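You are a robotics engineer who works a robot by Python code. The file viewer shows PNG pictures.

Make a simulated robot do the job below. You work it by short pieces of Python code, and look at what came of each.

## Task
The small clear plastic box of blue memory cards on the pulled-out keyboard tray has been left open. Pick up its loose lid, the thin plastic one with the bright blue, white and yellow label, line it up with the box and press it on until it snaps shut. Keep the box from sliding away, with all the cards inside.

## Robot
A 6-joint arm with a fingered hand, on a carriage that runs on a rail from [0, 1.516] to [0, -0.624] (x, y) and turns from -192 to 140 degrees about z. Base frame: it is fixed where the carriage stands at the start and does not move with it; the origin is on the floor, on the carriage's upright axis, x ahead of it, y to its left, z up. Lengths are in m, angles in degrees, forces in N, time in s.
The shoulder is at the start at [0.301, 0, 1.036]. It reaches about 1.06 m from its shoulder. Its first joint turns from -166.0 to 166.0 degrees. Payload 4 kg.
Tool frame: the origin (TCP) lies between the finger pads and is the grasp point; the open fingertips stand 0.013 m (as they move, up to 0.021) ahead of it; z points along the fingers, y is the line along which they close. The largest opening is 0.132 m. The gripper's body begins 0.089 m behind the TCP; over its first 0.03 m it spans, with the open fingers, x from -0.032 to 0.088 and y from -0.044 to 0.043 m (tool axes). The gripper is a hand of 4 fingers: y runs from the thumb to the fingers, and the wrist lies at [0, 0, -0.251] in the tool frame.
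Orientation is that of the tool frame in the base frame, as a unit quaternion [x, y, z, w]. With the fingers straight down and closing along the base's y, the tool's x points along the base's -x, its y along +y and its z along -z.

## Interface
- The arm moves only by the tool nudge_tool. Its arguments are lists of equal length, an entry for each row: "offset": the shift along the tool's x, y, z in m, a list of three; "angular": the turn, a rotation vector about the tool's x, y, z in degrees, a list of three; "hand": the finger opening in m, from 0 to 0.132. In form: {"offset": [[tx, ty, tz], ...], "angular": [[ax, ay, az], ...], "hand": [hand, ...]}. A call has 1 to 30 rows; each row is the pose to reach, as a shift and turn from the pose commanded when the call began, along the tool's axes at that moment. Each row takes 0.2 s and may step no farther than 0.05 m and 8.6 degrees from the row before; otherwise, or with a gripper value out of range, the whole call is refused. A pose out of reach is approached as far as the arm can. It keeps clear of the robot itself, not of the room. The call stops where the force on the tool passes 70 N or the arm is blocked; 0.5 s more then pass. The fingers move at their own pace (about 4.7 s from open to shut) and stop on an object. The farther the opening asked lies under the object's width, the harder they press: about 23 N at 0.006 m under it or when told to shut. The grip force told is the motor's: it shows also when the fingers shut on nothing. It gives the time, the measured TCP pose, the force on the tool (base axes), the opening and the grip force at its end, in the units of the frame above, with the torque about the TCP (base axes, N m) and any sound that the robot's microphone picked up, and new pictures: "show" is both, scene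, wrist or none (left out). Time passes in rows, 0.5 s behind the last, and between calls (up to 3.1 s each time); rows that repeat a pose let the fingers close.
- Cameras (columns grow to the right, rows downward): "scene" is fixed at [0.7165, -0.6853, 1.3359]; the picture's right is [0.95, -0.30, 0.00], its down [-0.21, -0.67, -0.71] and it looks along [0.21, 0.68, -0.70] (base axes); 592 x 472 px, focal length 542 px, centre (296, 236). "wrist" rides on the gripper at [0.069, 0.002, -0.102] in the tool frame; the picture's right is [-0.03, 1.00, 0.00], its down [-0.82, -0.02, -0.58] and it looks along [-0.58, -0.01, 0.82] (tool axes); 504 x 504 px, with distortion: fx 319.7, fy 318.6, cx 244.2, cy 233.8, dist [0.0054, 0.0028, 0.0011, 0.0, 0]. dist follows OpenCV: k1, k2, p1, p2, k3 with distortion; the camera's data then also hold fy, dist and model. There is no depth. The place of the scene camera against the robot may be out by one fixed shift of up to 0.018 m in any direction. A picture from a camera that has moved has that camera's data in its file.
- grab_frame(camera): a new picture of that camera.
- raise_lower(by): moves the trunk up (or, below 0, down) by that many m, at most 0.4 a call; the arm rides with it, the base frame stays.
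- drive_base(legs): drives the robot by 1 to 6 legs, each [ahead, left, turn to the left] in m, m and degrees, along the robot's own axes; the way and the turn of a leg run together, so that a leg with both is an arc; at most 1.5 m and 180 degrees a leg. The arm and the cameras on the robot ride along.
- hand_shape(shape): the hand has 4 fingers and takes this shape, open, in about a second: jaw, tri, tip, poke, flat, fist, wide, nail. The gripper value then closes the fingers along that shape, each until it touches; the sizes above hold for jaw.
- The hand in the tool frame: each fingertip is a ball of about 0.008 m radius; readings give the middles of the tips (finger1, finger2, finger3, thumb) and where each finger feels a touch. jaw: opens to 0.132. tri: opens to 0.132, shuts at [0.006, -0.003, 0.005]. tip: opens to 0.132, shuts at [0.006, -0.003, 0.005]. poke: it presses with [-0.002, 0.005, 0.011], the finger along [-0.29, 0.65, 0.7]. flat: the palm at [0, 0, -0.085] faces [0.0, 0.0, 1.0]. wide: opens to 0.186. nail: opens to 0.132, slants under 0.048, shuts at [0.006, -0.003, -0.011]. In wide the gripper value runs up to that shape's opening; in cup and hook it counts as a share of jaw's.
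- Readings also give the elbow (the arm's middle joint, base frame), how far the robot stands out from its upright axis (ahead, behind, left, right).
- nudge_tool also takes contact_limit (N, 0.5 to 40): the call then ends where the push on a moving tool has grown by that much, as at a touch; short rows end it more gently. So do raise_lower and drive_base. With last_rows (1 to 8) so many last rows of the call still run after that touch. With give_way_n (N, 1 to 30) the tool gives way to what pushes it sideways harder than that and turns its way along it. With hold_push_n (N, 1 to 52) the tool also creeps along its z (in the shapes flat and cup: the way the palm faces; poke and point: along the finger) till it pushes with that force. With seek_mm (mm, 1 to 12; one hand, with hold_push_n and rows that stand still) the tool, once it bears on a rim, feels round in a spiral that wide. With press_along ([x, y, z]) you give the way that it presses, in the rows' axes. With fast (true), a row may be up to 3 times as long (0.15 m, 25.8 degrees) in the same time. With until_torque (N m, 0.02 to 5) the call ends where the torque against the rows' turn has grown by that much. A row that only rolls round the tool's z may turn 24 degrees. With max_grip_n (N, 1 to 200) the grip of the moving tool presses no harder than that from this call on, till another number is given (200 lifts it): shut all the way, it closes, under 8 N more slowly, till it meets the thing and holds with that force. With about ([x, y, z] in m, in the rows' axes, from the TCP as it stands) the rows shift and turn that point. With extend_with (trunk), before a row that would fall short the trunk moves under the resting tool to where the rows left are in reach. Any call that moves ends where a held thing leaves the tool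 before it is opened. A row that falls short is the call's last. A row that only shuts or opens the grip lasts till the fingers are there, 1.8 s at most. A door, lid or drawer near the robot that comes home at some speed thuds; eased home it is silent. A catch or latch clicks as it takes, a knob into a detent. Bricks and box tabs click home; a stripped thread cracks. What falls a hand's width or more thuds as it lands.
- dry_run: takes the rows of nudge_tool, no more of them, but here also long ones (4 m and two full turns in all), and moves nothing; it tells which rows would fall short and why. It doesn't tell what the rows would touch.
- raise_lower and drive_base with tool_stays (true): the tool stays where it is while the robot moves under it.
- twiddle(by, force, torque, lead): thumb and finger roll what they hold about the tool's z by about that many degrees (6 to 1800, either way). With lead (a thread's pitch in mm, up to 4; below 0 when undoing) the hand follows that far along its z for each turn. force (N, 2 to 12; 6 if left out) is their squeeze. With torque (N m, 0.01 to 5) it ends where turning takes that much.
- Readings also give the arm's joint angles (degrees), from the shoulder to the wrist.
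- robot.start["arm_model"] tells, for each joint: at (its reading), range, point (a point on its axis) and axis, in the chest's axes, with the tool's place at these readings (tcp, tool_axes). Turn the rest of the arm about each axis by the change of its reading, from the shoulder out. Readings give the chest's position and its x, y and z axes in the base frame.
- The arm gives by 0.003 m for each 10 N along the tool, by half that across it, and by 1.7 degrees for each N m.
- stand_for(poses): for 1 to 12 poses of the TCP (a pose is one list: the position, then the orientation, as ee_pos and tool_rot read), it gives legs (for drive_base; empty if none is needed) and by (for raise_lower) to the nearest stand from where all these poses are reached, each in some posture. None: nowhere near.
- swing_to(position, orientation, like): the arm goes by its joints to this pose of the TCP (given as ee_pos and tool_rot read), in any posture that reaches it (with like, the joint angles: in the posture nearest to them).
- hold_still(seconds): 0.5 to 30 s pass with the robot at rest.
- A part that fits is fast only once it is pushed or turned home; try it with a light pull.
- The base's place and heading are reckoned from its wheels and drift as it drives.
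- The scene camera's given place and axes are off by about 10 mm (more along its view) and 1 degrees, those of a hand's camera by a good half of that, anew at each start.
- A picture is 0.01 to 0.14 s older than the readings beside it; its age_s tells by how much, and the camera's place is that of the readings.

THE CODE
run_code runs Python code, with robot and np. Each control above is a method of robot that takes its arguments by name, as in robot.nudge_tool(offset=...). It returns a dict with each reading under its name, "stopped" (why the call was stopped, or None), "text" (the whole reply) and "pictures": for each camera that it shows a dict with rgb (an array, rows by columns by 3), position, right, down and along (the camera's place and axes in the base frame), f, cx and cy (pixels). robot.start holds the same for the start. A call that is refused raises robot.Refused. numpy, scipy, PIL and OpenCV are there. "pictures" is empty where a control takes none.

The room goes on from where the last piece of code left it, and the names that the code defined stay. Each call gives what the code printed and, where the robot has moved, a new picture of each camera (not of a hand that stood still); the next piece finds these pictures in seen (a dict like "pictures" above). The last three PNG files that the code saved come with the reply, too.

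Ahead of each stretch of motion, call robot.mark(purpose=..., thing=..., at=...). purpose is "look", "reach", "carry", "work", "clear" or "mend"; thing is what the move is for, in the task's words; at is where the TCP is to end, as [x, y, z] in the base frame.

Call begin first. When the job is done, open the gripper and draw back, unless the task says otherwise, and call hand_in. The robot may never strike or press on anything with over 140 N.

Request:
begin()

```text
The code runs in /workdir/runs/start0.
clock: 0.0
ee_pos: [0.7129, -0.4519, 0.8485]
tool_rot: [0.0, 1.0, 0.0, 0.0]
ft_force: [0.7, 0.3, -0.5]
ft_torque: [0.02, 0.01, 0.01]
width: 0.1317
grasp_force: 0.1
shape: jaw
fingertips: [[0.018, 0.0736, 0.0051], [-0.0179, 0.0736, 0.0047], [-0.0183, -0.0736, 0.0048], [0.0177, -0.0737, 0.0043]]
joint angles: [47.6, 41.4, 0.0, 91.7, 0.0, 46.9, -137.6]
elbow: [0.5098, -0.2306, 1.326]
trunk travel left (down, up): [-0.351, 0.278]
robot x, y, heading: [0.0002, 0.0025, -0.1]
stands out: [0.776, 0.3, 1.746, 0.854]
chest position: [0.3002, -0.0006, 1.0353]
chest axes: [[1.0, 0.0, 0.0], [0.0, 1.0, 0.0], [0.0, 0.0, 1.0]]
at 0 s; pictures: scene, wrist
```

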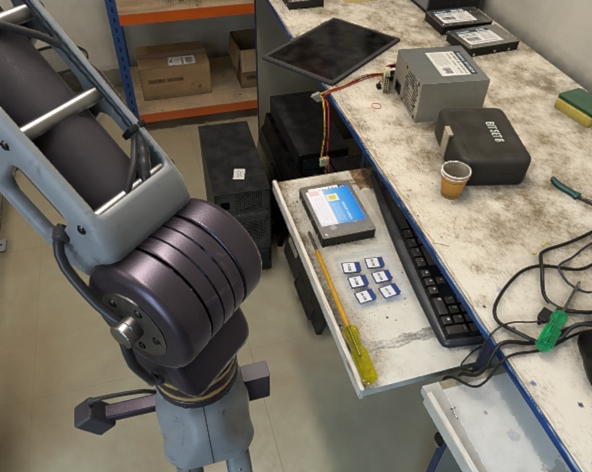

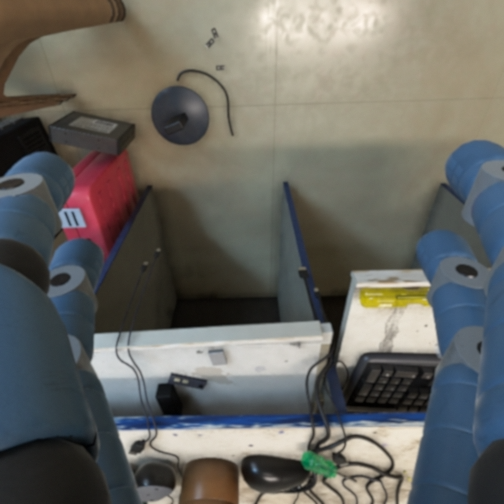

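```python
from PIL import Image
import cv2
print(robot.start.keys())
for k,v in robot.start.items():
    if k not in('pictures','text'): print(k,v)
for c,p in robot.start['pictures'].items():
    print(c,{k:v for k,v in p.items() if k!='rgb'})
s=robot.start['pictures']['scene']
def crop(p,x0,y0,x1,y1,sc,name):
    rgb=p['rgb'] if isinstance(p,dict) else p
    Image.fromarray(np.asarray(rgb,dtype=np.uint8)).crop((x0,y0,x1,y1)).resize((int((x1-x0)*sc),int((y1-y0)*sc)),Image.BICUBIC).save(name)
crop(s,270,160,450,340,6,'a.png')
crop(s,325,240,415,320,12,'b.png')
crop(s,290,170,390,255,11,'c.png')
```

```text
dict_keys(['stopped', 'text', 'clock', 'ee_pos', 'tool_rot', 'ft_force', 'ft_torque', 'width', 'grasp_force', 'shape', 'fingertips', 'joint angles', 'elbow', 'trunk travel left (down, up)', 'robot x, y, heading', 'stands out', 'chest position', 'chest axes', 'pictures', 'arm_model'])
stopped None
clock 0.0
ee_pos [0.7129, -0.4519, 0.8485]
tool_rot [0.0, 1.0, 0.0, 0.0]
ft_force [0.7, 0.3, -0.5]
ft_torque [0.02, 0.01, 0.01]
width 0.1317
grasp_force 0.1
shape jaw
fingertips [[0.018, 0.0736, 0.0051], [-0.0179, 0.0736, 0.0047], [-0.0183, -0.0736, 0.0048], [0.0177, -0.0737, 0.0043]]
joint angles [47.6, 41.4, 0.0, 91.7, 0.0, 46.9, -137.6]
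elbow [0.5098, -0.2306, 1.326]
trunk travel left (down, up) [-0.351, 0.278]
robot x, y, heading [0.0002, 0.0025, -0.1]
stands out [0.776, 0.3, 1.746, 0.854]
chest position [0.3002, -0.0006, 1.0353]
chest axes [[1.0, 0.0, 0.0], [0.0, 1.0, 0.0], [0.0, 0.0, 1.0]]
arm_model {'at': [47.63, 41.36, 0.0, 91.69, -0.01, 46.95, -137.63], 'range': [[-164.0, 164.0], [-84.0, 118.0], [0.0, 0.0], [2.0, 147.0], [-164.0, 164.0], [-115.0, 115.0], [-172.0, 172.0]], 'point': [[0.0, 0.0, -0.1625], [0.0, 0.0, 0.0], [0.0566, -0.0621, 0.0955], [0.2091, -0.2292, 0.2918], [0.2868, -0.3143, 0.2389], [0.4127, -0.4524, 0.0643], [0.4127, -0.4524, -0.0057]], 'axis': [[0.0, 0.0, -1.0], [0.7388, 0.674, 0.0], [0.0, 0.0, 0.0], [0.7388, 0.674, 0.0], [0.4925, -0.5398, -0.6827], [0.7387, 0.674, -0.0001], [-0.0001, 0.0, -1.0]], 'slides': [False, False, False, False, False, False, False], 'tcp': [0.4127, -0.4524, -0.187], 'tool_axes': [[-1.0, -0.0001, 0.0001], [-0.0001, 1.0, 0.0], [-0.0001, 0.0, -1.0]]}
scene {'position': array([ 0.7165, -0.6853,  1.3359]), 'right': array([ 0.9548, -0.2973,  0.    ]), 'down': array([-0.2088, -0.6704, -0.712 ]), 'along': array([ 0.2117,  0.6798, -0.7022]), 'f': 541.9, 'cx': 296.0, 'cy': 236.0, 'age_s': 0.078}
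wrist {'position': array([ 0.6447, -0.4513,  0.949 ]), 'right': array([ 0.0255,  0.9997, -0.0014]), 'down': array([ 0.8166, -0.02  ,  0.5768]), 'along': array([ 0.5765, -0.0159, -0.8169]), 'f': 319.7, 'cx': 244.2, 'cy': 233.8, 'fy': 318.6, 'dist': array([0.0054, 0.0028, 0.0011, 0.    , 0.    ]), 'model': 'radial', 'age_s': 0.044}
at 0 s; pictures: a.png, b.png, c.png
```

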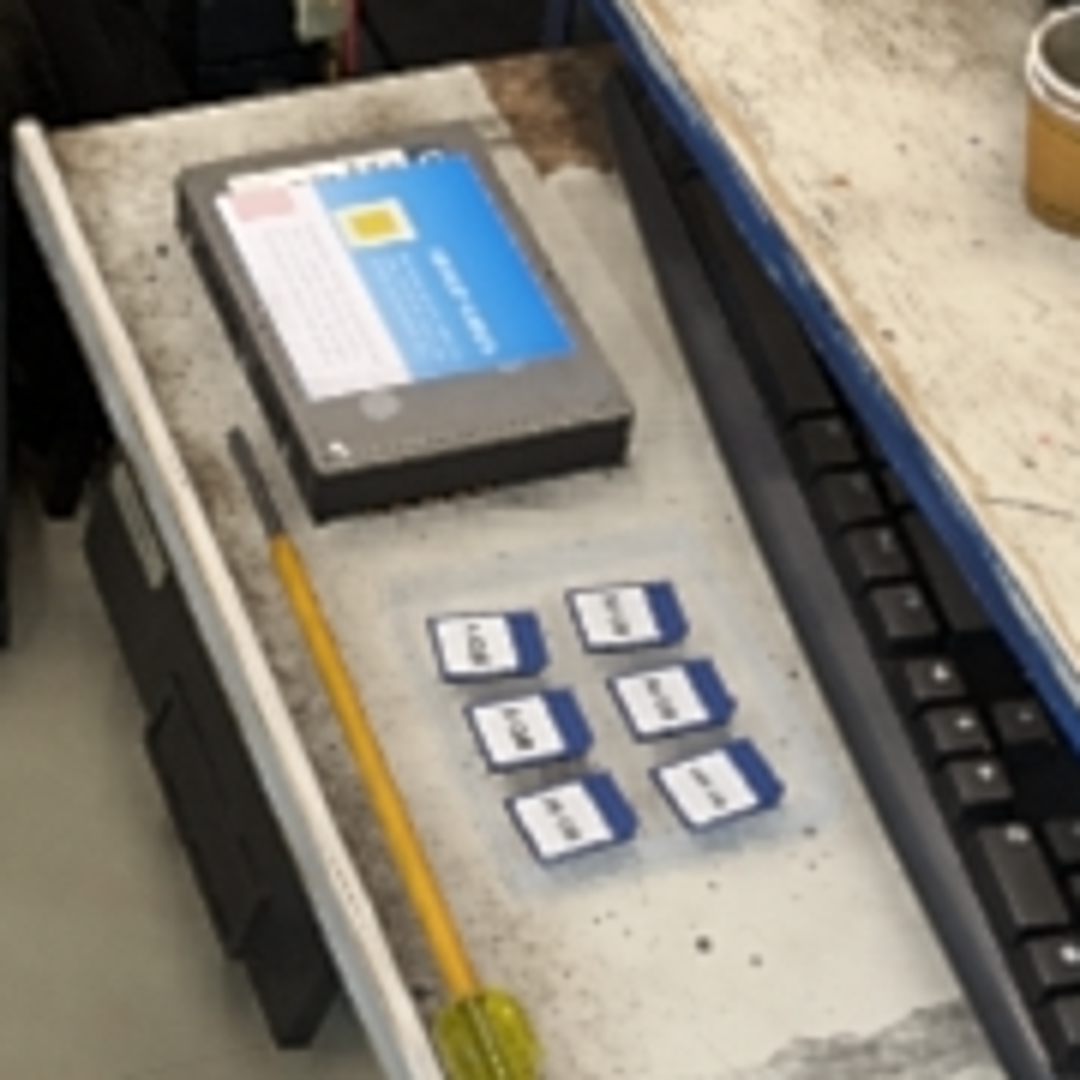

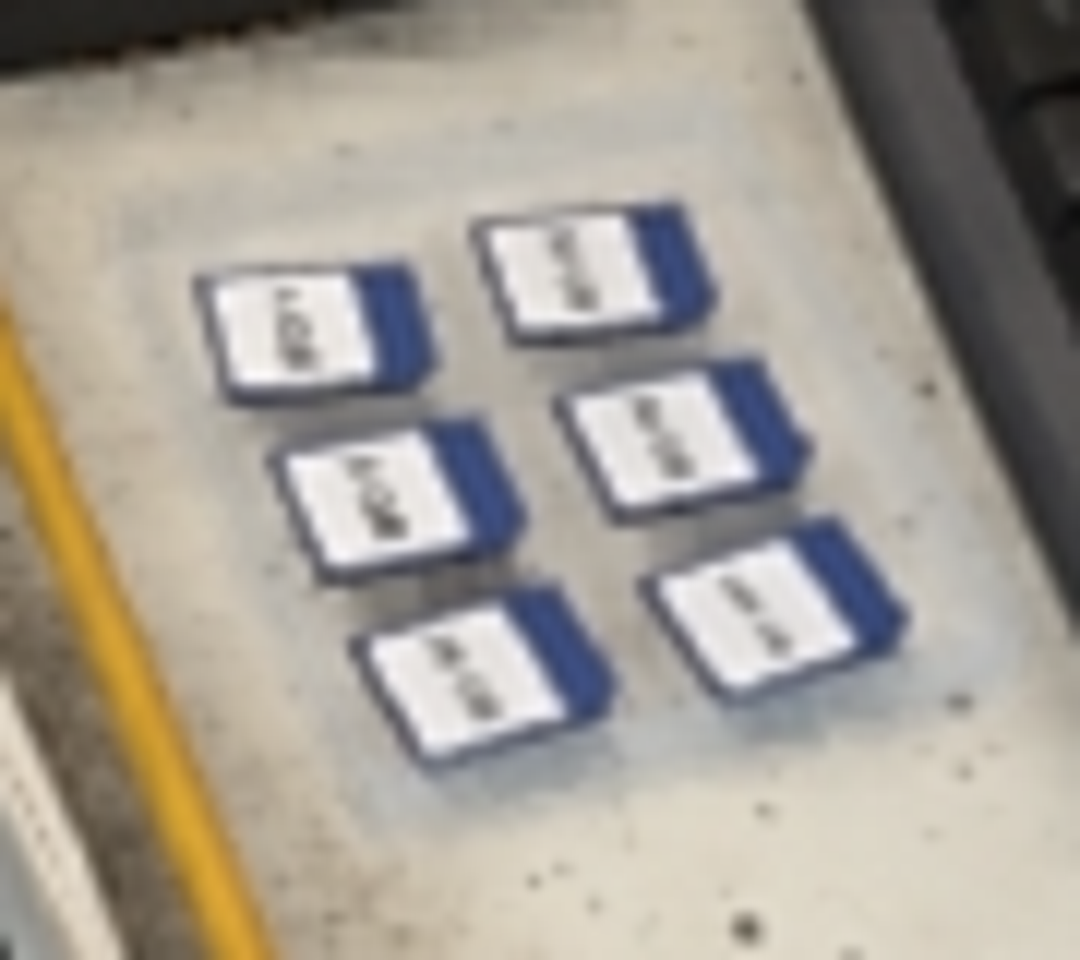

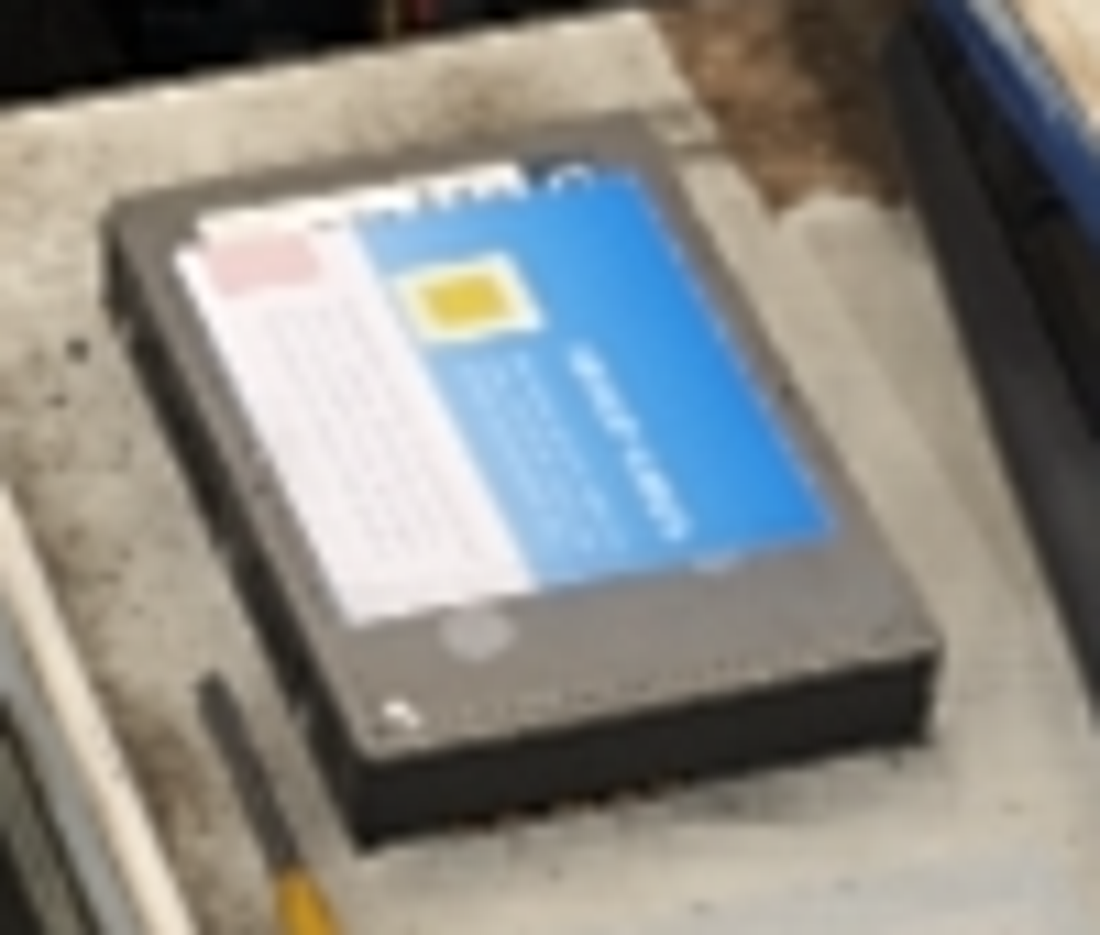

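```python
from scipy.spatial.transform import Rotation as Rot
w=robot.start['pictures']['wrist']
def ray(p,u,v):
    if 'dist' in p:
        K=np.array([[p['f'],0,p['cx']],[0,p['fy'],p['cy']],[0,0,1]])
        x,y=cv2.undistortPoints(np.array([[[u,v]]],float),K,np.array(p['dist']))[0,0]
    else:
        x=(u-p['cx'])/p['f'];y=(v-p['cy'])/p['f']
    d=np.array(p['right'])*x+np.array(p['down'])*y+np.array(p['along'])
    return np.array(p['position']),d/np.linalg.norm(d)
def onz(p,u,v,z):
    o,d=ray(p,u,v);return o+d*(z-o[2])/d[2]
def tri(obs):
    A=np.zeros((3,3));b=np.zeros(3);rs=[ray(*o) for o in obs]
    for o,d in rs:
        M=np.eye(3)-np.outer(d,d);A+=M;b+=M@o
    X=np.linalg.solve(A,b)
    return X,[np.linalg.norm(np.cross(X-o,d)) for o,d in rs]
def proj(p,X):
    X=np.atleast_2d(X)-np.array(p['position'])
    c=np.stack([X@p['right'],X@p['down'],X@p['along']],1)
    if 'dist' in p:
        K=np.array([[p['f'],0,p['cx']],[0,p['fy'],p['cy']],[0,0,1]])
        return cv2.projectPoints(c,np.zeros(3),np.zeros(3),K,np.array(p['dist']))[0][:,0]
    return np.stack([c[:,0]/c[:,2]*p['f']+p['cx'],c[:,1]/c[:,2]*p['f']+p['cy']],1)
def avg(cam,n=8):
    ps=[robot.grab_frame(camera=cam)['pictures'][cam] for i in range(n)]
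    p=dict(ps[-1]);p['rgbf']=np.mean([q['rgb'].astype(float) for q in ps],0);p['rgb']=p['rgbf'].round().astype(np.uint8)
    print('noise',np.std(ps[0]['rgb'].astype(float)-ps[1]['rgb']))
    return p
s0=avg('scene');w0=avg('wrist',3)
crop(w0,290,250,450,490,5,'a.png')
crop(s0,330,280,592,472,4,'b.png')
im=s0['rgbf'][235:320,325:415]
d=im[...,2]-im[...,0]
d=np.clip((d+28)/30,0,1)*255
Image.fromarray(d.astype(np.uint8)).resize((90*12,85*12),Image.BICUBIC).save('c.png')
```

```text
noise 1.0945851037787557
noise 4.055332542095986
at 0 s; pictures: a.png, b.png, c.png
```

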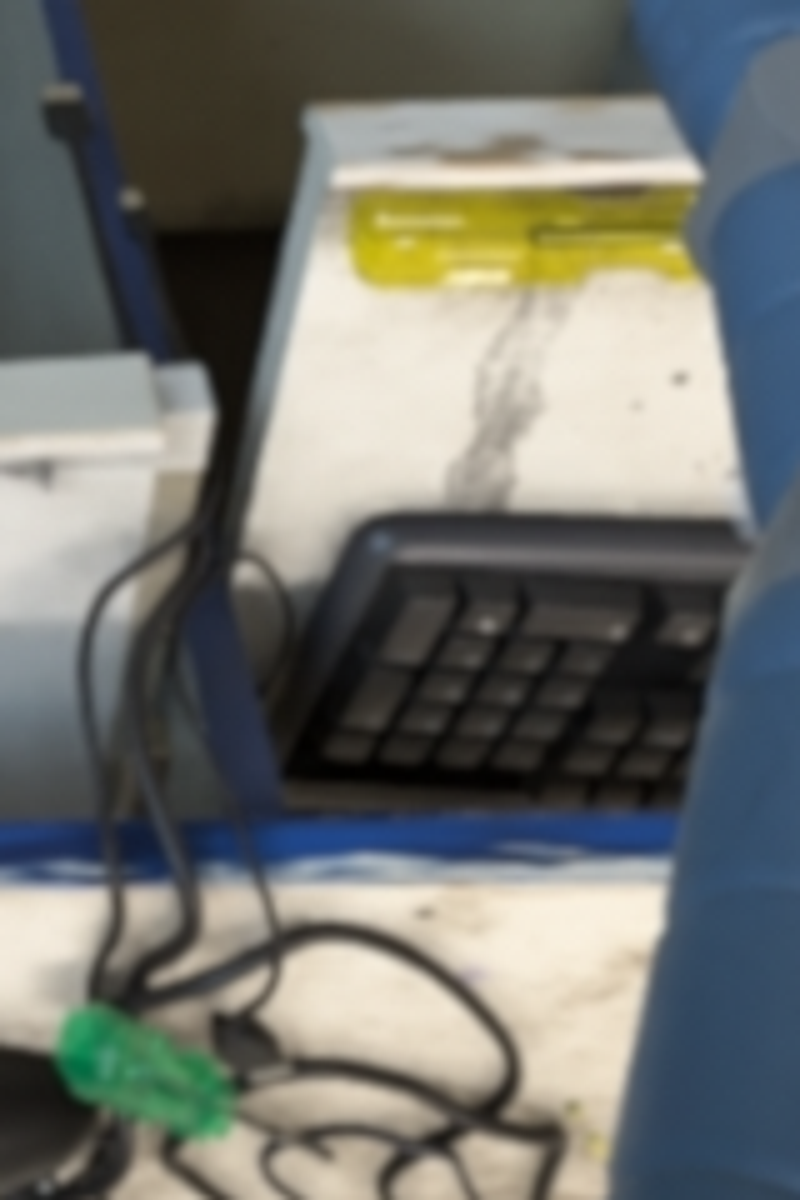

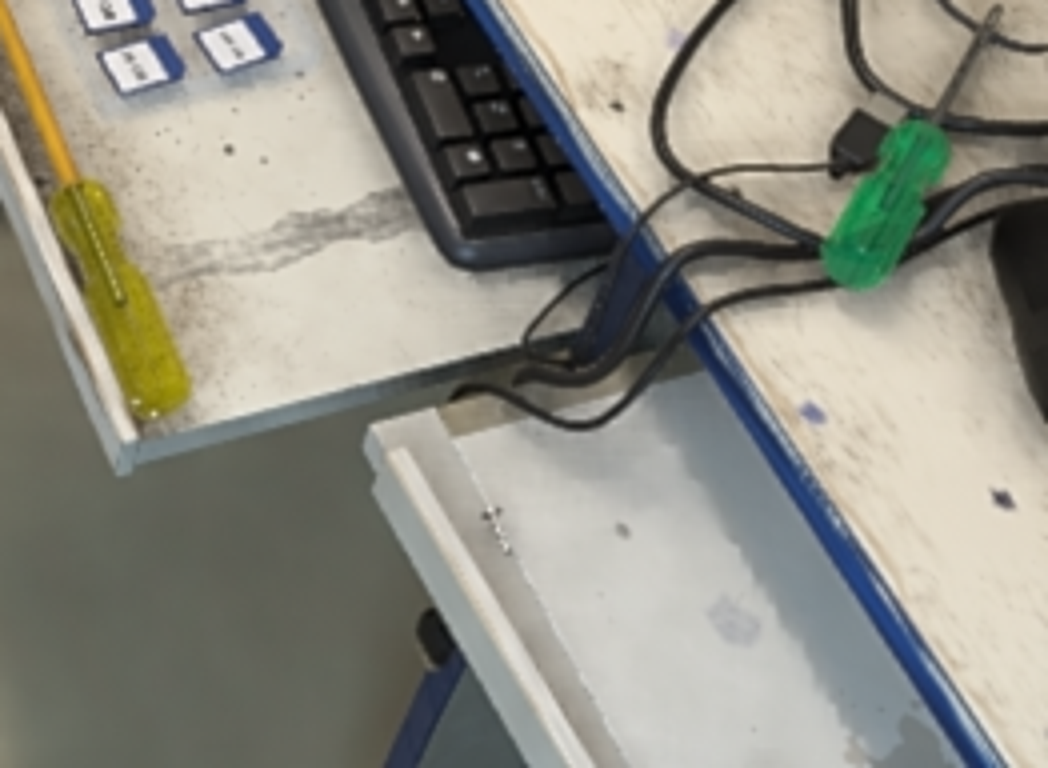

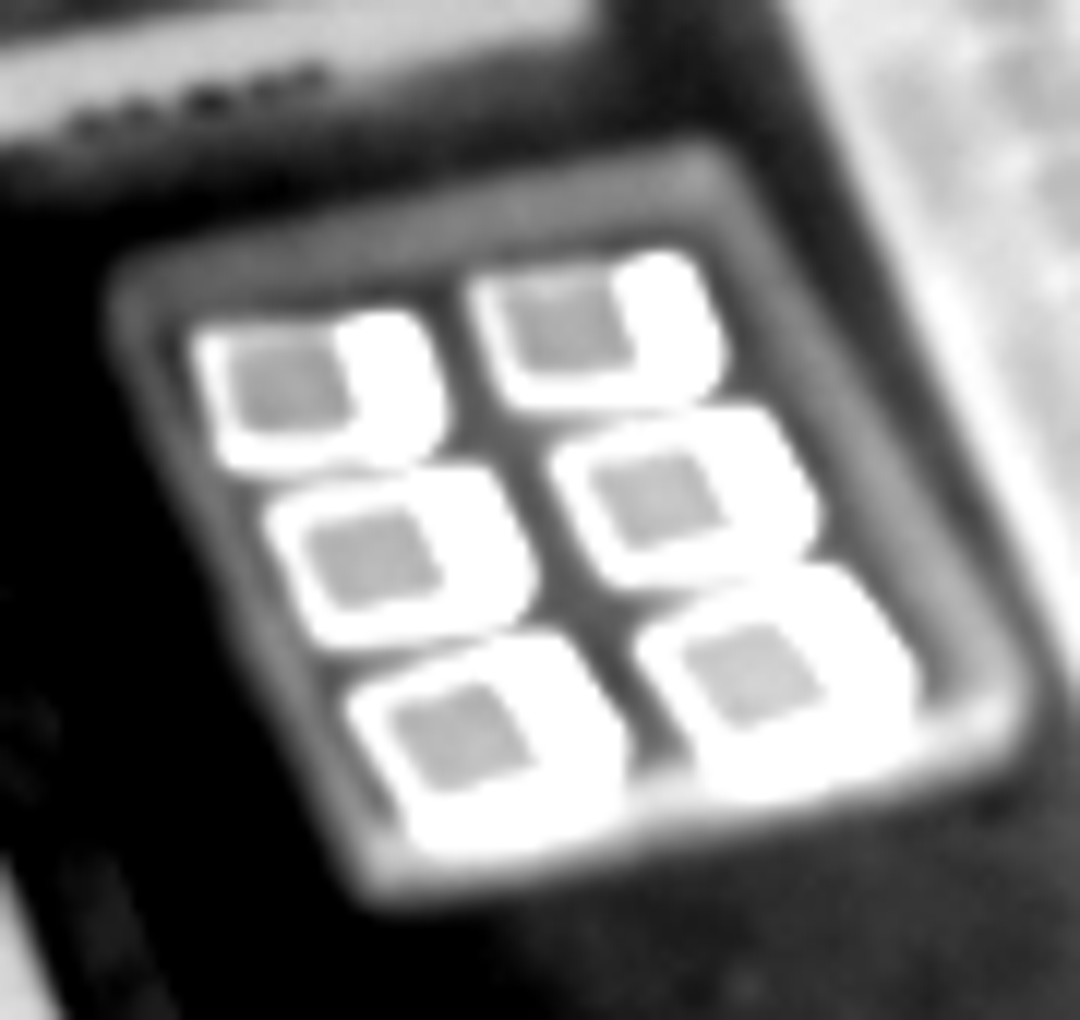

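```python
def W(x,y):return (w0,290+(x)/5-.5,250+y/5-.5)
def S(x,y):return (s0,330+x/4-.5,280+y/4-.5)
for n,a,b in [('speck',W(680,378),S(229,149)),('speck2',W(637,405),S(264,160)),('desk speck',W(425,912),S(617,105)),('tray bottom corner',W(305,108),S(120,474)),('tray lip top',W(333,178),S(129,440)),('purple',W(472,977),S(677,38))]:
    print(n,tri([a,b]))
zt=tri([W(680,378),S(229,149)])[0][2]
def C(x,y):return (s0,325+x/12-.5,235+y/12-.5)
for n,pt,z in [('FL top',C(100,265),zt+.015),('FR top',C(725,135),zt+.015),('NR bot',C(1030,760),zt),('NL bot',C(365,920),zt)]:
    print(n,onz(*pt,z))
def D(x,y):return (s0,290+x/11-.5,170+y/11-.5)
for n,pt,z in [('hdd NL bot',D(362,848),zt),('hdd NR bot',D(932,738),zt),('hdd NL top',D(365,765),zt+.02),('hdd NR top',D(942,645),zt+.02),('hdd FL',D(100,205),zt+.02),('hdd FR',D(645,112),zt+.02),
  ('lab FL',D(172,252),zt+.027),('lab FR',D(635,177),zt+.027),('lab NR',D(840,530),zt+.027),('lab NL',D(350,625),zt+.027)]:
    print(n,onz(*pt,z))
im=s0['rgbf'][170:255,290:390]
d=im[...,2]-im[...,0]
d=np.clip((d+28)/30,0,1)*255
Image.fromarray(d.astype(np.uint8)).resize((1100,935),Image.BICUBIC).save('c.png')
g=np.clip((im-70)/100,0,1)*255
Image.fromarray(g.astype(np.uint8)).resize((1100,935),Image.BICUBIC).save('b.png')
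```

```text
speck (array([ 1.00042648, -0.2289133 ,  0.66261658]), [np.float64(0.012623252916437854), np.float64(0.012623252916437866)])
speck2 (array([ 1.01152878, -0.23729168,  0.66237786]), [np.float64(0.012850729258982795), np.float64(0.012850729258982826)])
desk speck (array([ 1.09949827, -0.30712849,  0.75077123]), [np.float64(0.01424243589753124), np.float64(0.014242435897531233)])
tray bottom corner (array([ 0.9171314 , -0.33540199,  0.64215403]), [np.float64(0.01162812517905281), np.float64(0.011628125179052743)])
tray lip top (array([ 0.91756964, -0.33584995,  0.6667466 ]), [np.float64(0.012066059865910592), np.float64(0.012066059865910543)])
purple (array([ 1.13424594, -0.28807541,  0.75230692]), [np.float64(0.014321000127126619), np.float64(0.014321000127126558)])
FL top [ 0.95902411 -0.11287733  0.67761658]
FR top [ 1.05218263 -0.11545028  0.67761658]
NR bot [ 1.05108187 -0.22073211  0.66261658]
NL bot [ 0.95736862 -0.2192022   0.66261658]
hdd NL bot [ 0.95544954 -0.0721006   0.66261658]
hdd NR bot [ 1.0510505  -0.07601884  0.66261658]
hdd NL top [ 0.95474034 -0.07346636  0.68261658]
hdd NR top [ 1.05091288 -0.07522071  0.68261658]
hdd FL [0.95633662 0.06841104 0.68261658]
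hdd FR [1.05474695 0.06434861 0.68261658]
lab FL [0.96160864 0.04494879 0.68961658]
lab FR [1.04309599 0.04034032 0.68961658]
lab NR [ 1.04229918 -0.05235795  0.68961658]
lab NL [ 0.96024842 -0.04988201  0.68961658]
at 0 s; pictures: c.png, b.png
```

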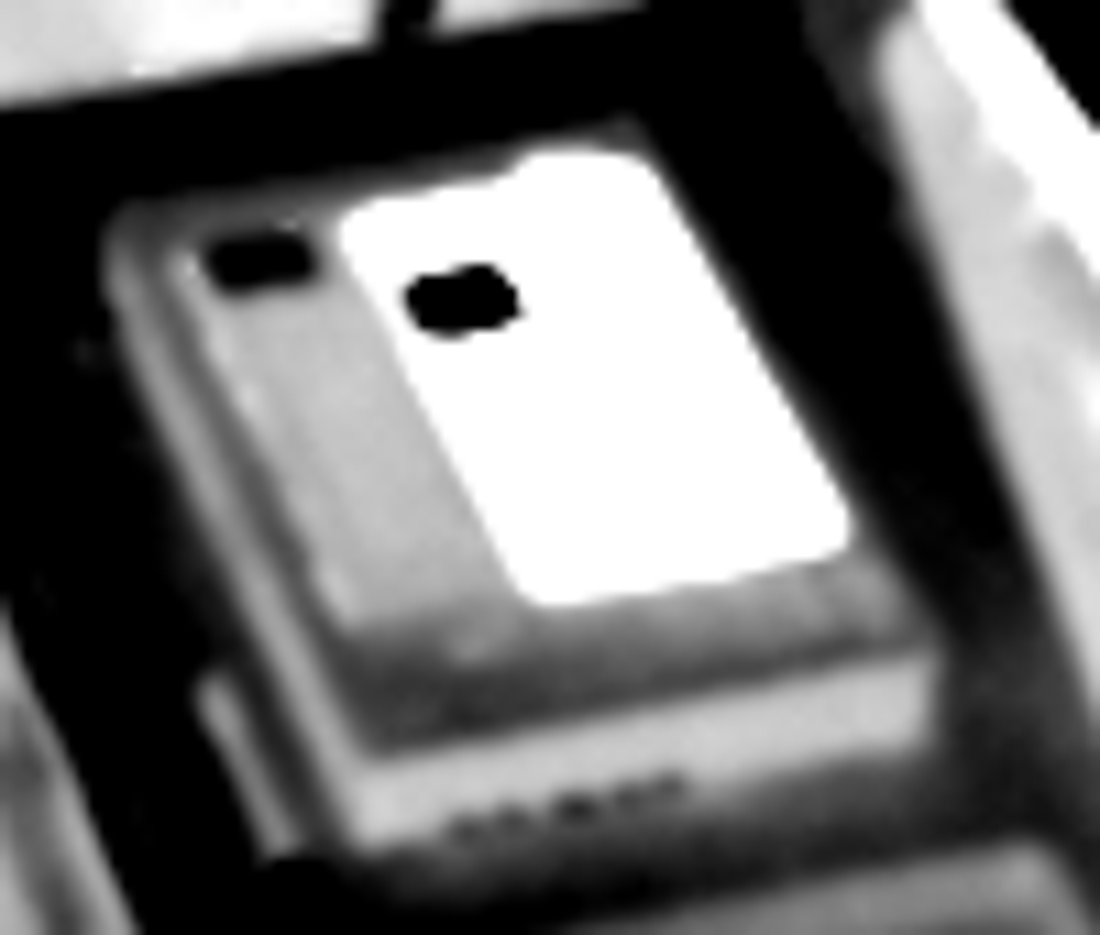

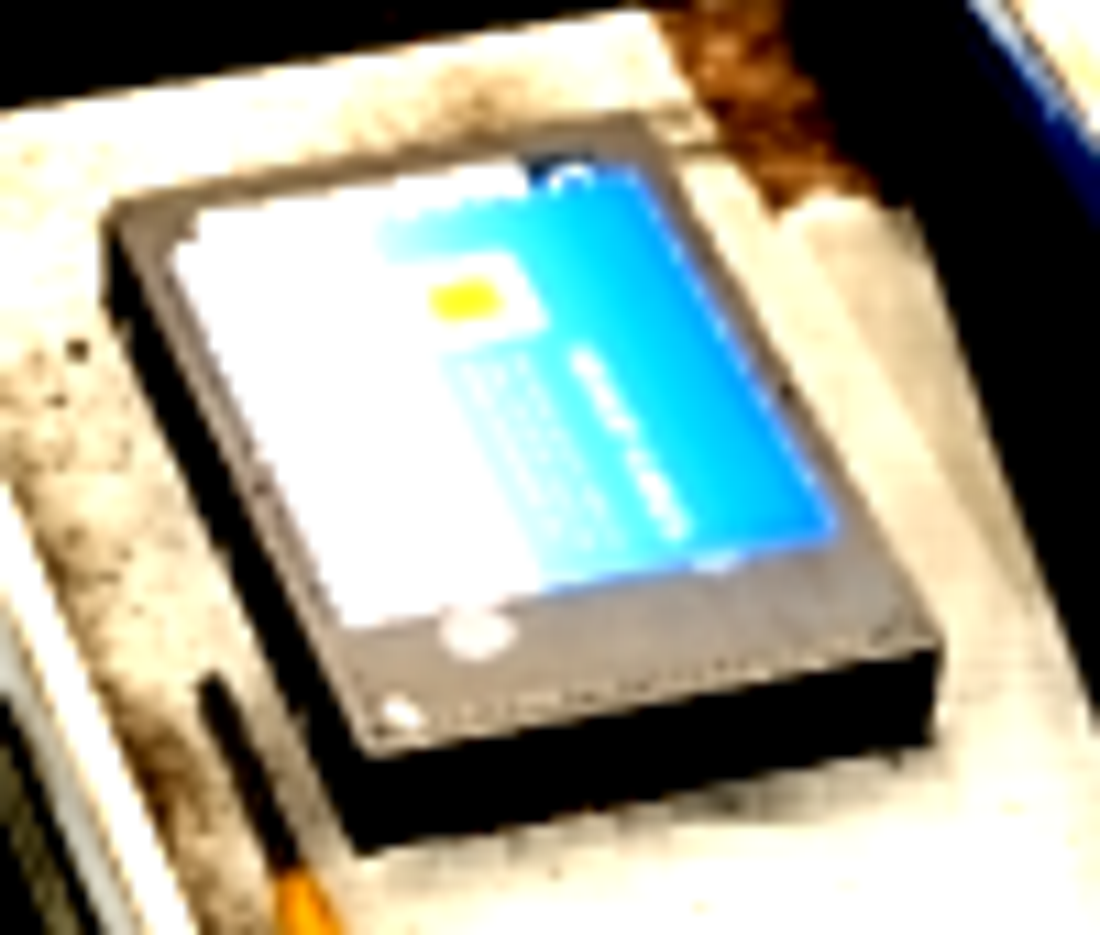

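```python
last=robot.start
R0=Rot.from_quat([0,1,0,0])
cmd_p=np.array(last['ee_pos']);cmd_R=R0
def brief(r):
    print(r['text'])
def rows_to(p,R=None,hand=0.132,step=0.035,n=None,h0=None,ease=True):
    R=cmd_R if R is None else R
    d=cmd_R.inv().apply(np.array(p)-cmd_p);a=np.degrees((cmd_R.inv()*R).as_rotvec())
    if n is None:n=max(2,int(np.ceil(max(np.linalg.norm(d)/step,np.linalg.norm(a)/6))))
    t=np.arange(1,n+1)/n
    if ease:t=0.5*t+0.5*(3*t**2-2*t**3)
    hs=[hand]*n if h0 is None else list(h0+(hand-h0)*t)
    return dict(offset=[list(map(float,d*k)) for k in t],angular=[list(map(float,a*k)) for k in t],hand=[float(h) for h in hs])
def go(p,R=None,hand=0.132,step=0.035,n=None,h0=None,ease=True,**kw):
    global cmd_p,cmd_R,last
    r=robot.nudge_tool(**rows_to(p,R,hand,step,n,h0,ease),**kw)
    last=r
    if r['stopped']:
        cmd_p=np.array(r['ee_pos']);cmd_R=Rot.from_quat(r['tool_rot'])
    else:
        cmd_p=np.array(p,float);cmd_R=cmd_R if R is None else R
    brief(r);return r
print(onz(w0,400,424,0.75),onz(w0,150,428,0.75))
P1=[0.895,-0.17,0.81]
print(robot.dry_run(**rows_to([1.0,0,0.69]))['text'])
robot.mark(purpose='reach',thing='lid',at=[1.0,0.0,0.69])
r=go(P1)
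w1=avg('wrist',10)
crop(w1,0,0,504,504,2,'a.png')
```

```text
[ 1.09387043 -0.26011824  0.75      ] [ 1.09845605 -0.58830118  0.75      ]
every row is in reach
fingertips at the last pose, as now bent (base frame): [[0.982, 0.074, 0.685], [1.018, 0.074, 0.685], [1.018, -0.074, 0.685], [0.982, -0.074, 0.685]]
clock: 2.5
ee_pos: [0.8962, -0.1713, 0.8105]
tool_rot: [0.0, 1.0, -0.001, -0.001]
ft_force: [-0.6, -0.3, 0.4]
ft_torque: [-0.02, -0.01, 0.0]
width: 0.1317
grasp_force: 0.0
shape: jaw
fingertips: [[0.018, 0.0736, 0.0051], [-0.0179, 0.0736, 0.0047], [-0.0183, -0.0736, 0.0048], [0.0177, -0.0737, 0.0043]]
joint angles: [15.9, 45.3, 0.0, 90.9, -0.1, 43.8, -105.8]
elbow: [0.6173, -0.0897, 1.307]
joints allow a turn about the tool's z of: [270.0, -60.0]
trunk travel left (down, up): [-0.351, 0.278]
robot x, y, heading: [0.0002, 0.0025, -0.1]
stands out: [0.954, 0.3, 1.746, 0.854]
chest position: [0.3002, -0.0006, 1.0353]
chest axes: [[1.0, -0.0001, 0.0], [0.0001, 1.0, 0.0], [0.0, 0.0, 1.0]]
noise 1.9606400753318587
at 2 s; pictures: scene, wrist, a.png
```

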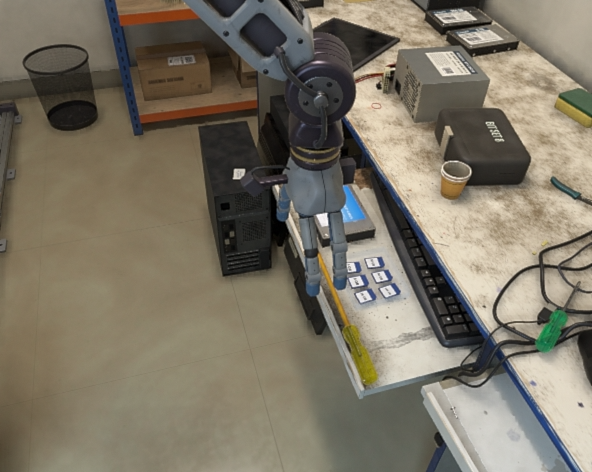

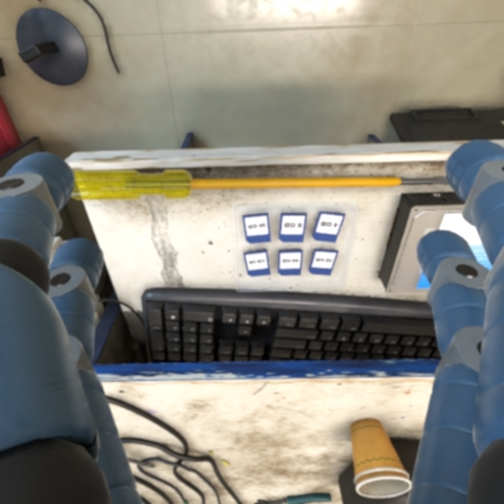

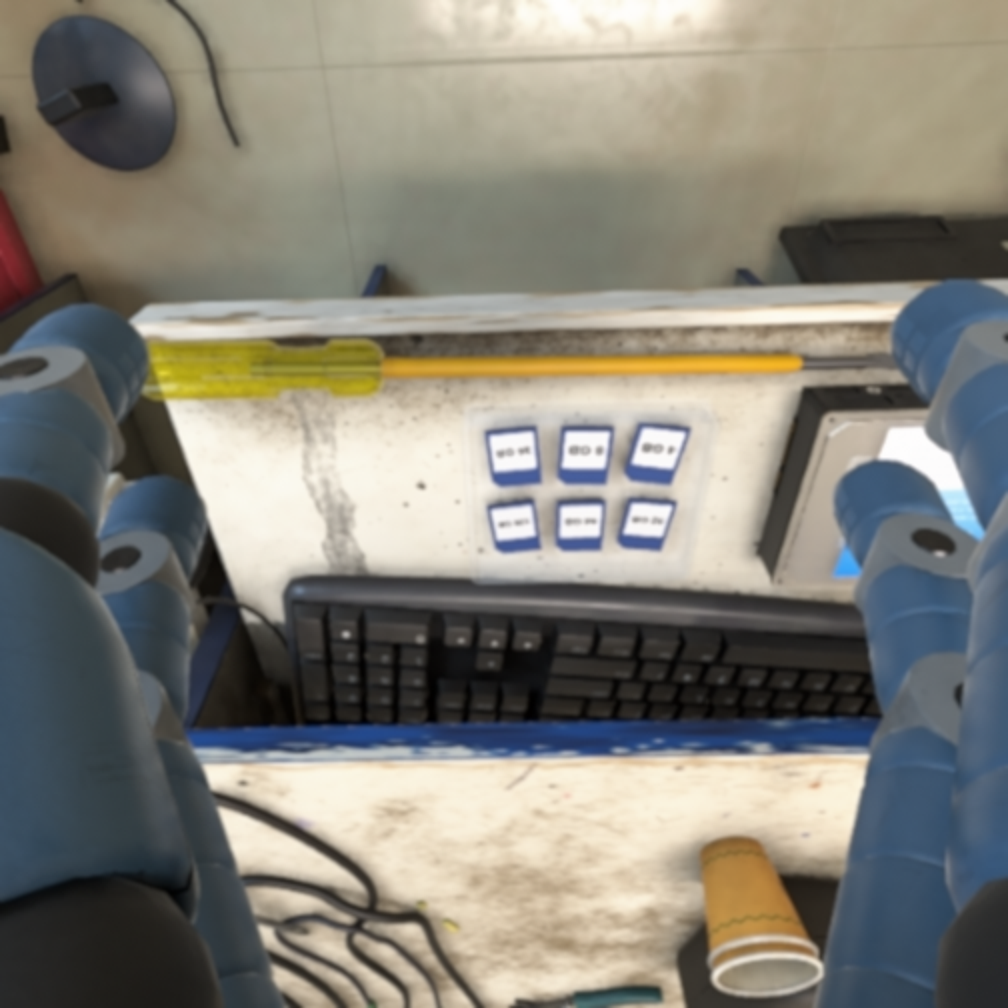

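```python
w1=avg('wrist',20);s1=avg('scene',4);r1=last
print({k:v for k,v in w1.items() if 'rgb' not in k})
def enh(p,x0,y0,x1,y1,sc,name,lo,hi,mode='rgb'):
    im=p['rgbf'][y0:y1,x0:x1]
    if mode=='br': im=im[...,2]-im[...,0]
    im=cv2.resize(im.astype(np.float32),None,fx=sc,fy=sc,interpolation=cv2.INTER_CUBIC)
    Image.fromarray((np.clip((im-lo)/(hi-lo),0,1)*255).astype(np.uint8)).save(name)
enh(w1,195,185,375,305,6,'a.png',170,255)
enh(w1,195,185,375,305,6,'b.png',-25,5,'br')
enh(w1,360,170,480,310,7,'c.png',60,255)
print(tri([W(680,378),(w1,210.3,242.5)]))
```

```text
noise 7.75465672489871
noise 1.0932112777468754
{'position': array([ 0.8269, -0.1693,  0.9125]), 'right': array([ 2.520e-02,  9.997e-01, -6.000e-04]), 'down': array([ 0.8177, -0.0202,  0.5753]), 'along': array([ 0.5752, -0.0149, -0.818 ]), 'f': 319.7, 'cx': 244.2, 'cy': 233.8, 'fy': 318.6, 'dist': array([0.0054, 0.0028, 0.0011, 0.    , 0.    ]), 'model': 'radial', 'age_s': 0.039}
(array([ 1.01561689, -0.20756426,  0.65621947]), [np.float64(0.0011384359589307676), np.float64(0.00113843595893055)])
at 2 s; pictures: a.png, b.png, c.png
```

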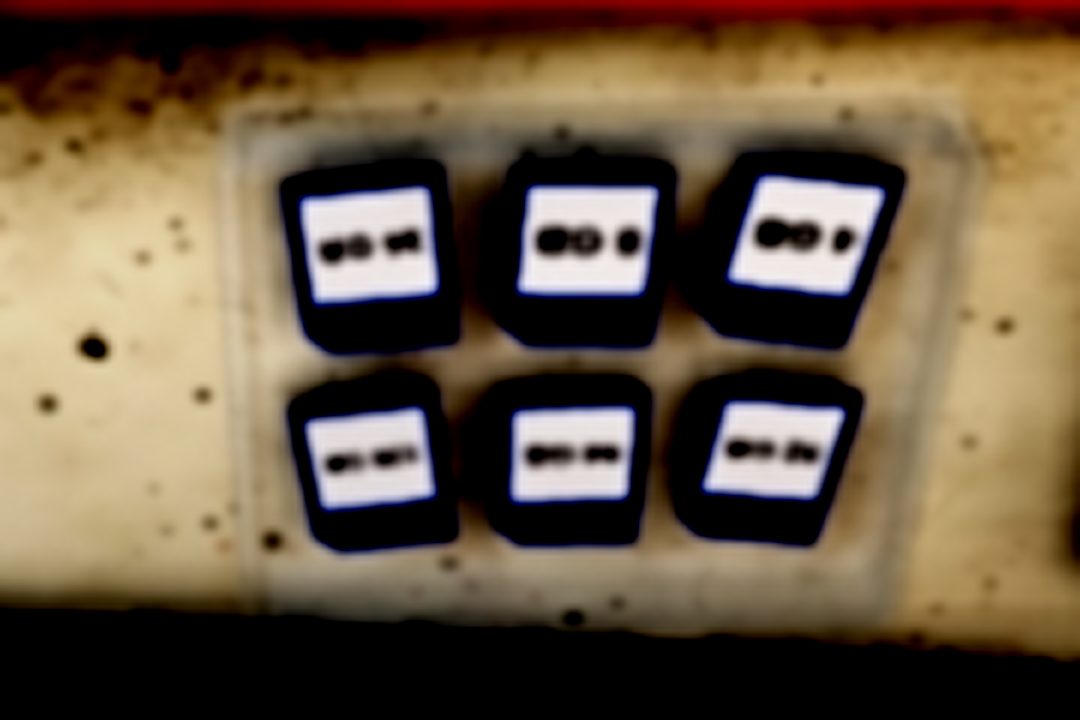

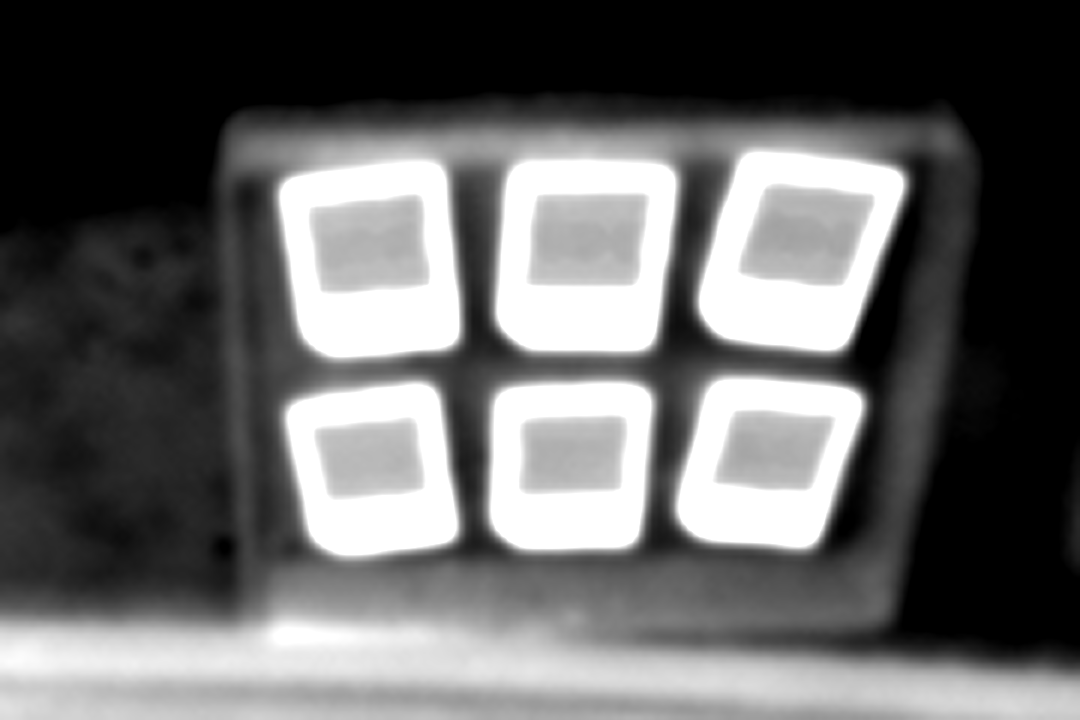

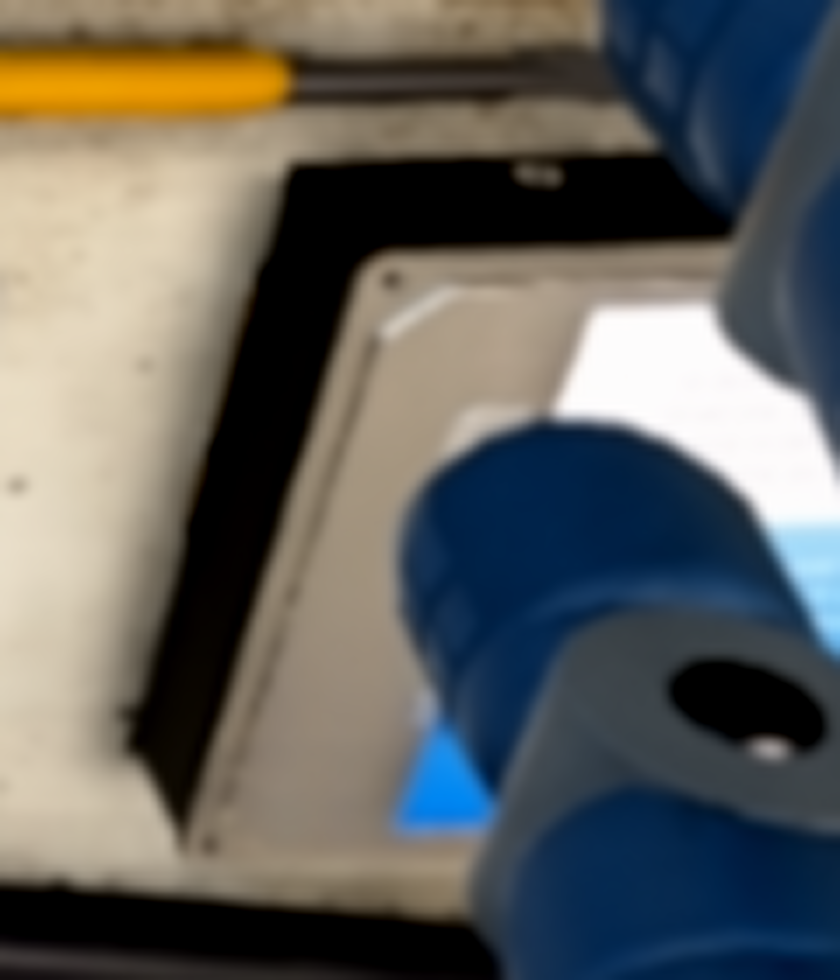

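```python
def W1(x,y):return (w1,195+x/6-.5,185+y/6-.5)
def W1c(x,y):return (w1,360+x/7-.5,170+y/7-.5)
np.set_printoptions(precision=4,suppress=True)
zt=0.655
for n,pt,z in [('bot near L',W1(228,108),zt),('bot near R',W1(950,100),zt),('top near L',W1(216,170),zt+.015),('top near R',W1(980,155),zt+.015),('top far R',W1(897,628),zt+.015),('top far L',W1(240,640),zt+.015),
 ('card',W1(510,162),zt+.003),('card',W1(675,162),zt+.003),('card',W1(655,345),zt+.003),
 ('hdd bot',W1c(290,168),zt),('hdd bot',W1c(130,745),zt),('hdd top',W1c(360,250),zt+.02),('hdd top',W1c(182,860),zt+.02),('lab',W1c(592,308),zt+.027),('lab',W1c(392,830),zt+.027)]:
    print(n,onz(*pt,z))
print(onz(w1,300,370,0.75))
```

```text
bot near L [ 0.9723 -0.1839  0.655 ]
bot near R [ 0.9737 -0.0734  0.655 ]
top near L [ 0.9743 -0.1853  0.67  ]
top near R [ 0.9745 -0.073   0.67  ]
top far R [ 1.0716 -0.0703  0.67  ]
top far L [ 1.0718 -0.1859  0.67  ]
card [ 0.9813 -0.1406  0.658 ]
card [ 0.9819 -0.1151  0.658 ]
card [ 1.0173 -0.1153  0.658 ]
hdd bot [ 0.9668 -0.0314  0.655 ]
hdd bot [ 1.0674 -0.0304  0.655 ]
hdd top [ 0.9674 -0.0308  0.675 ]
hdd top [ 1.0722 -0.0286  0.675 ]
lab [ 0.9721 -0.0049  0.682 ]
lab [ 1.0595 -0.0043  0.682 ]
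[ 1.0902 -0.1266  0.75  ]
at 2 s; pictures: none, as the robot has not moved
```

```python
robot.mark(purpose='reach',thing='lid',at=[1.01,0.04,0.70])
r2=go([0.95,-0.085,0.785])
w2=avg('wrist',20);s2=avg('scene',4)
r3=go([0.985,0.035,0.765])
w3=avg('wrist',20);s3=avg('scene',4)
crop(w2,0,0,504,504,2,'a.png');crop(w3,0,0,504,504,2,'b.png')
```

```text
clock: 3.6
ee_pos: [0.9505, -0.0832, 0.7843]
tool_rot: [0.0, 1.0, -0.001, -0.001]
ft_force: [0.3, -0.3, -0.1]
ft_torque: [-0.01, 0.04, -0.03]
width: 0.1317
grasp_force: 0.0
shape: jaw
fingertips: [[0.018, 0.0736, 0.0051], [-0.0179, 0.0736, 0.0047], [-0.0183, -0.0736, 0.0048], [0.0177, -0.0737, 0.0043]]
joint angles: [7.3, 51.5, 0.0, 82.2, -0.1, 46.3, -97.2]
elbow: [0.6542, -0.0443, 1.2678]
joints allow a turn about the tool's z of: [270.0, -70.0]
trunk travel left (down, up): [-0.351, 0.278]
robot x, y, heading: [0.0002, 0.0025, -0.1]
stands out: [1.006, 0.3, 1.746, 0.854]
chest position: [0.3002, -0.0007, 1.0353]
chest axes: [[1.0, -0.0002, -0.0001], [0.0002, 1.0, 0.0], [0.0001, 0.0, 1.0]]
noise 1.2495673540583812
noise 1.0946868019800593
clock: 4.9
ee_pos: [0.9837, 0.0344, 0.7641]
tool_rot: [0.0, 1.0, -0.001, 0.0]
ft_force: [0.0, 0.2, 0.7]
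ft_torque: [0.0, 0.03, 0.0]
width: 0.1317
grasp_force: 0.1
shape: jaw
fingertips: [[0.018, 0.0736, 0.0051], [-0.0179, 0.0736, 0.0047], [-0.0183, -0.0736, 0.0048], [0.0177, -0.0737, 0.0043]]
joint angles: [-3.0, 56.8, 0.0, 74.6, -0.1, 48.7, -86.9]
elbow: [0.678, 0.0185, 1.2342]
joints allow a turn about the tool's z of: [260.0, -80.0]
trunk travel left (down, up): [-0.351, 0.278]
robot x, y, heading: [0.0002, 0.0025, -0.1]
stands out: [1.036, 0.3, 1.746, 0.854]
chest position: [0.3002, -0.0007, 1.0353]
chest axes: [[1.0, -0.0002, 0.0], [0.0002, 1.0, 0.0], [0.0, 0.0, 1.0]]
noise 1.3084229496927342
noise 1.095195394932099
at 5 s; pictures: scene, wrist, a.png, b.png
```

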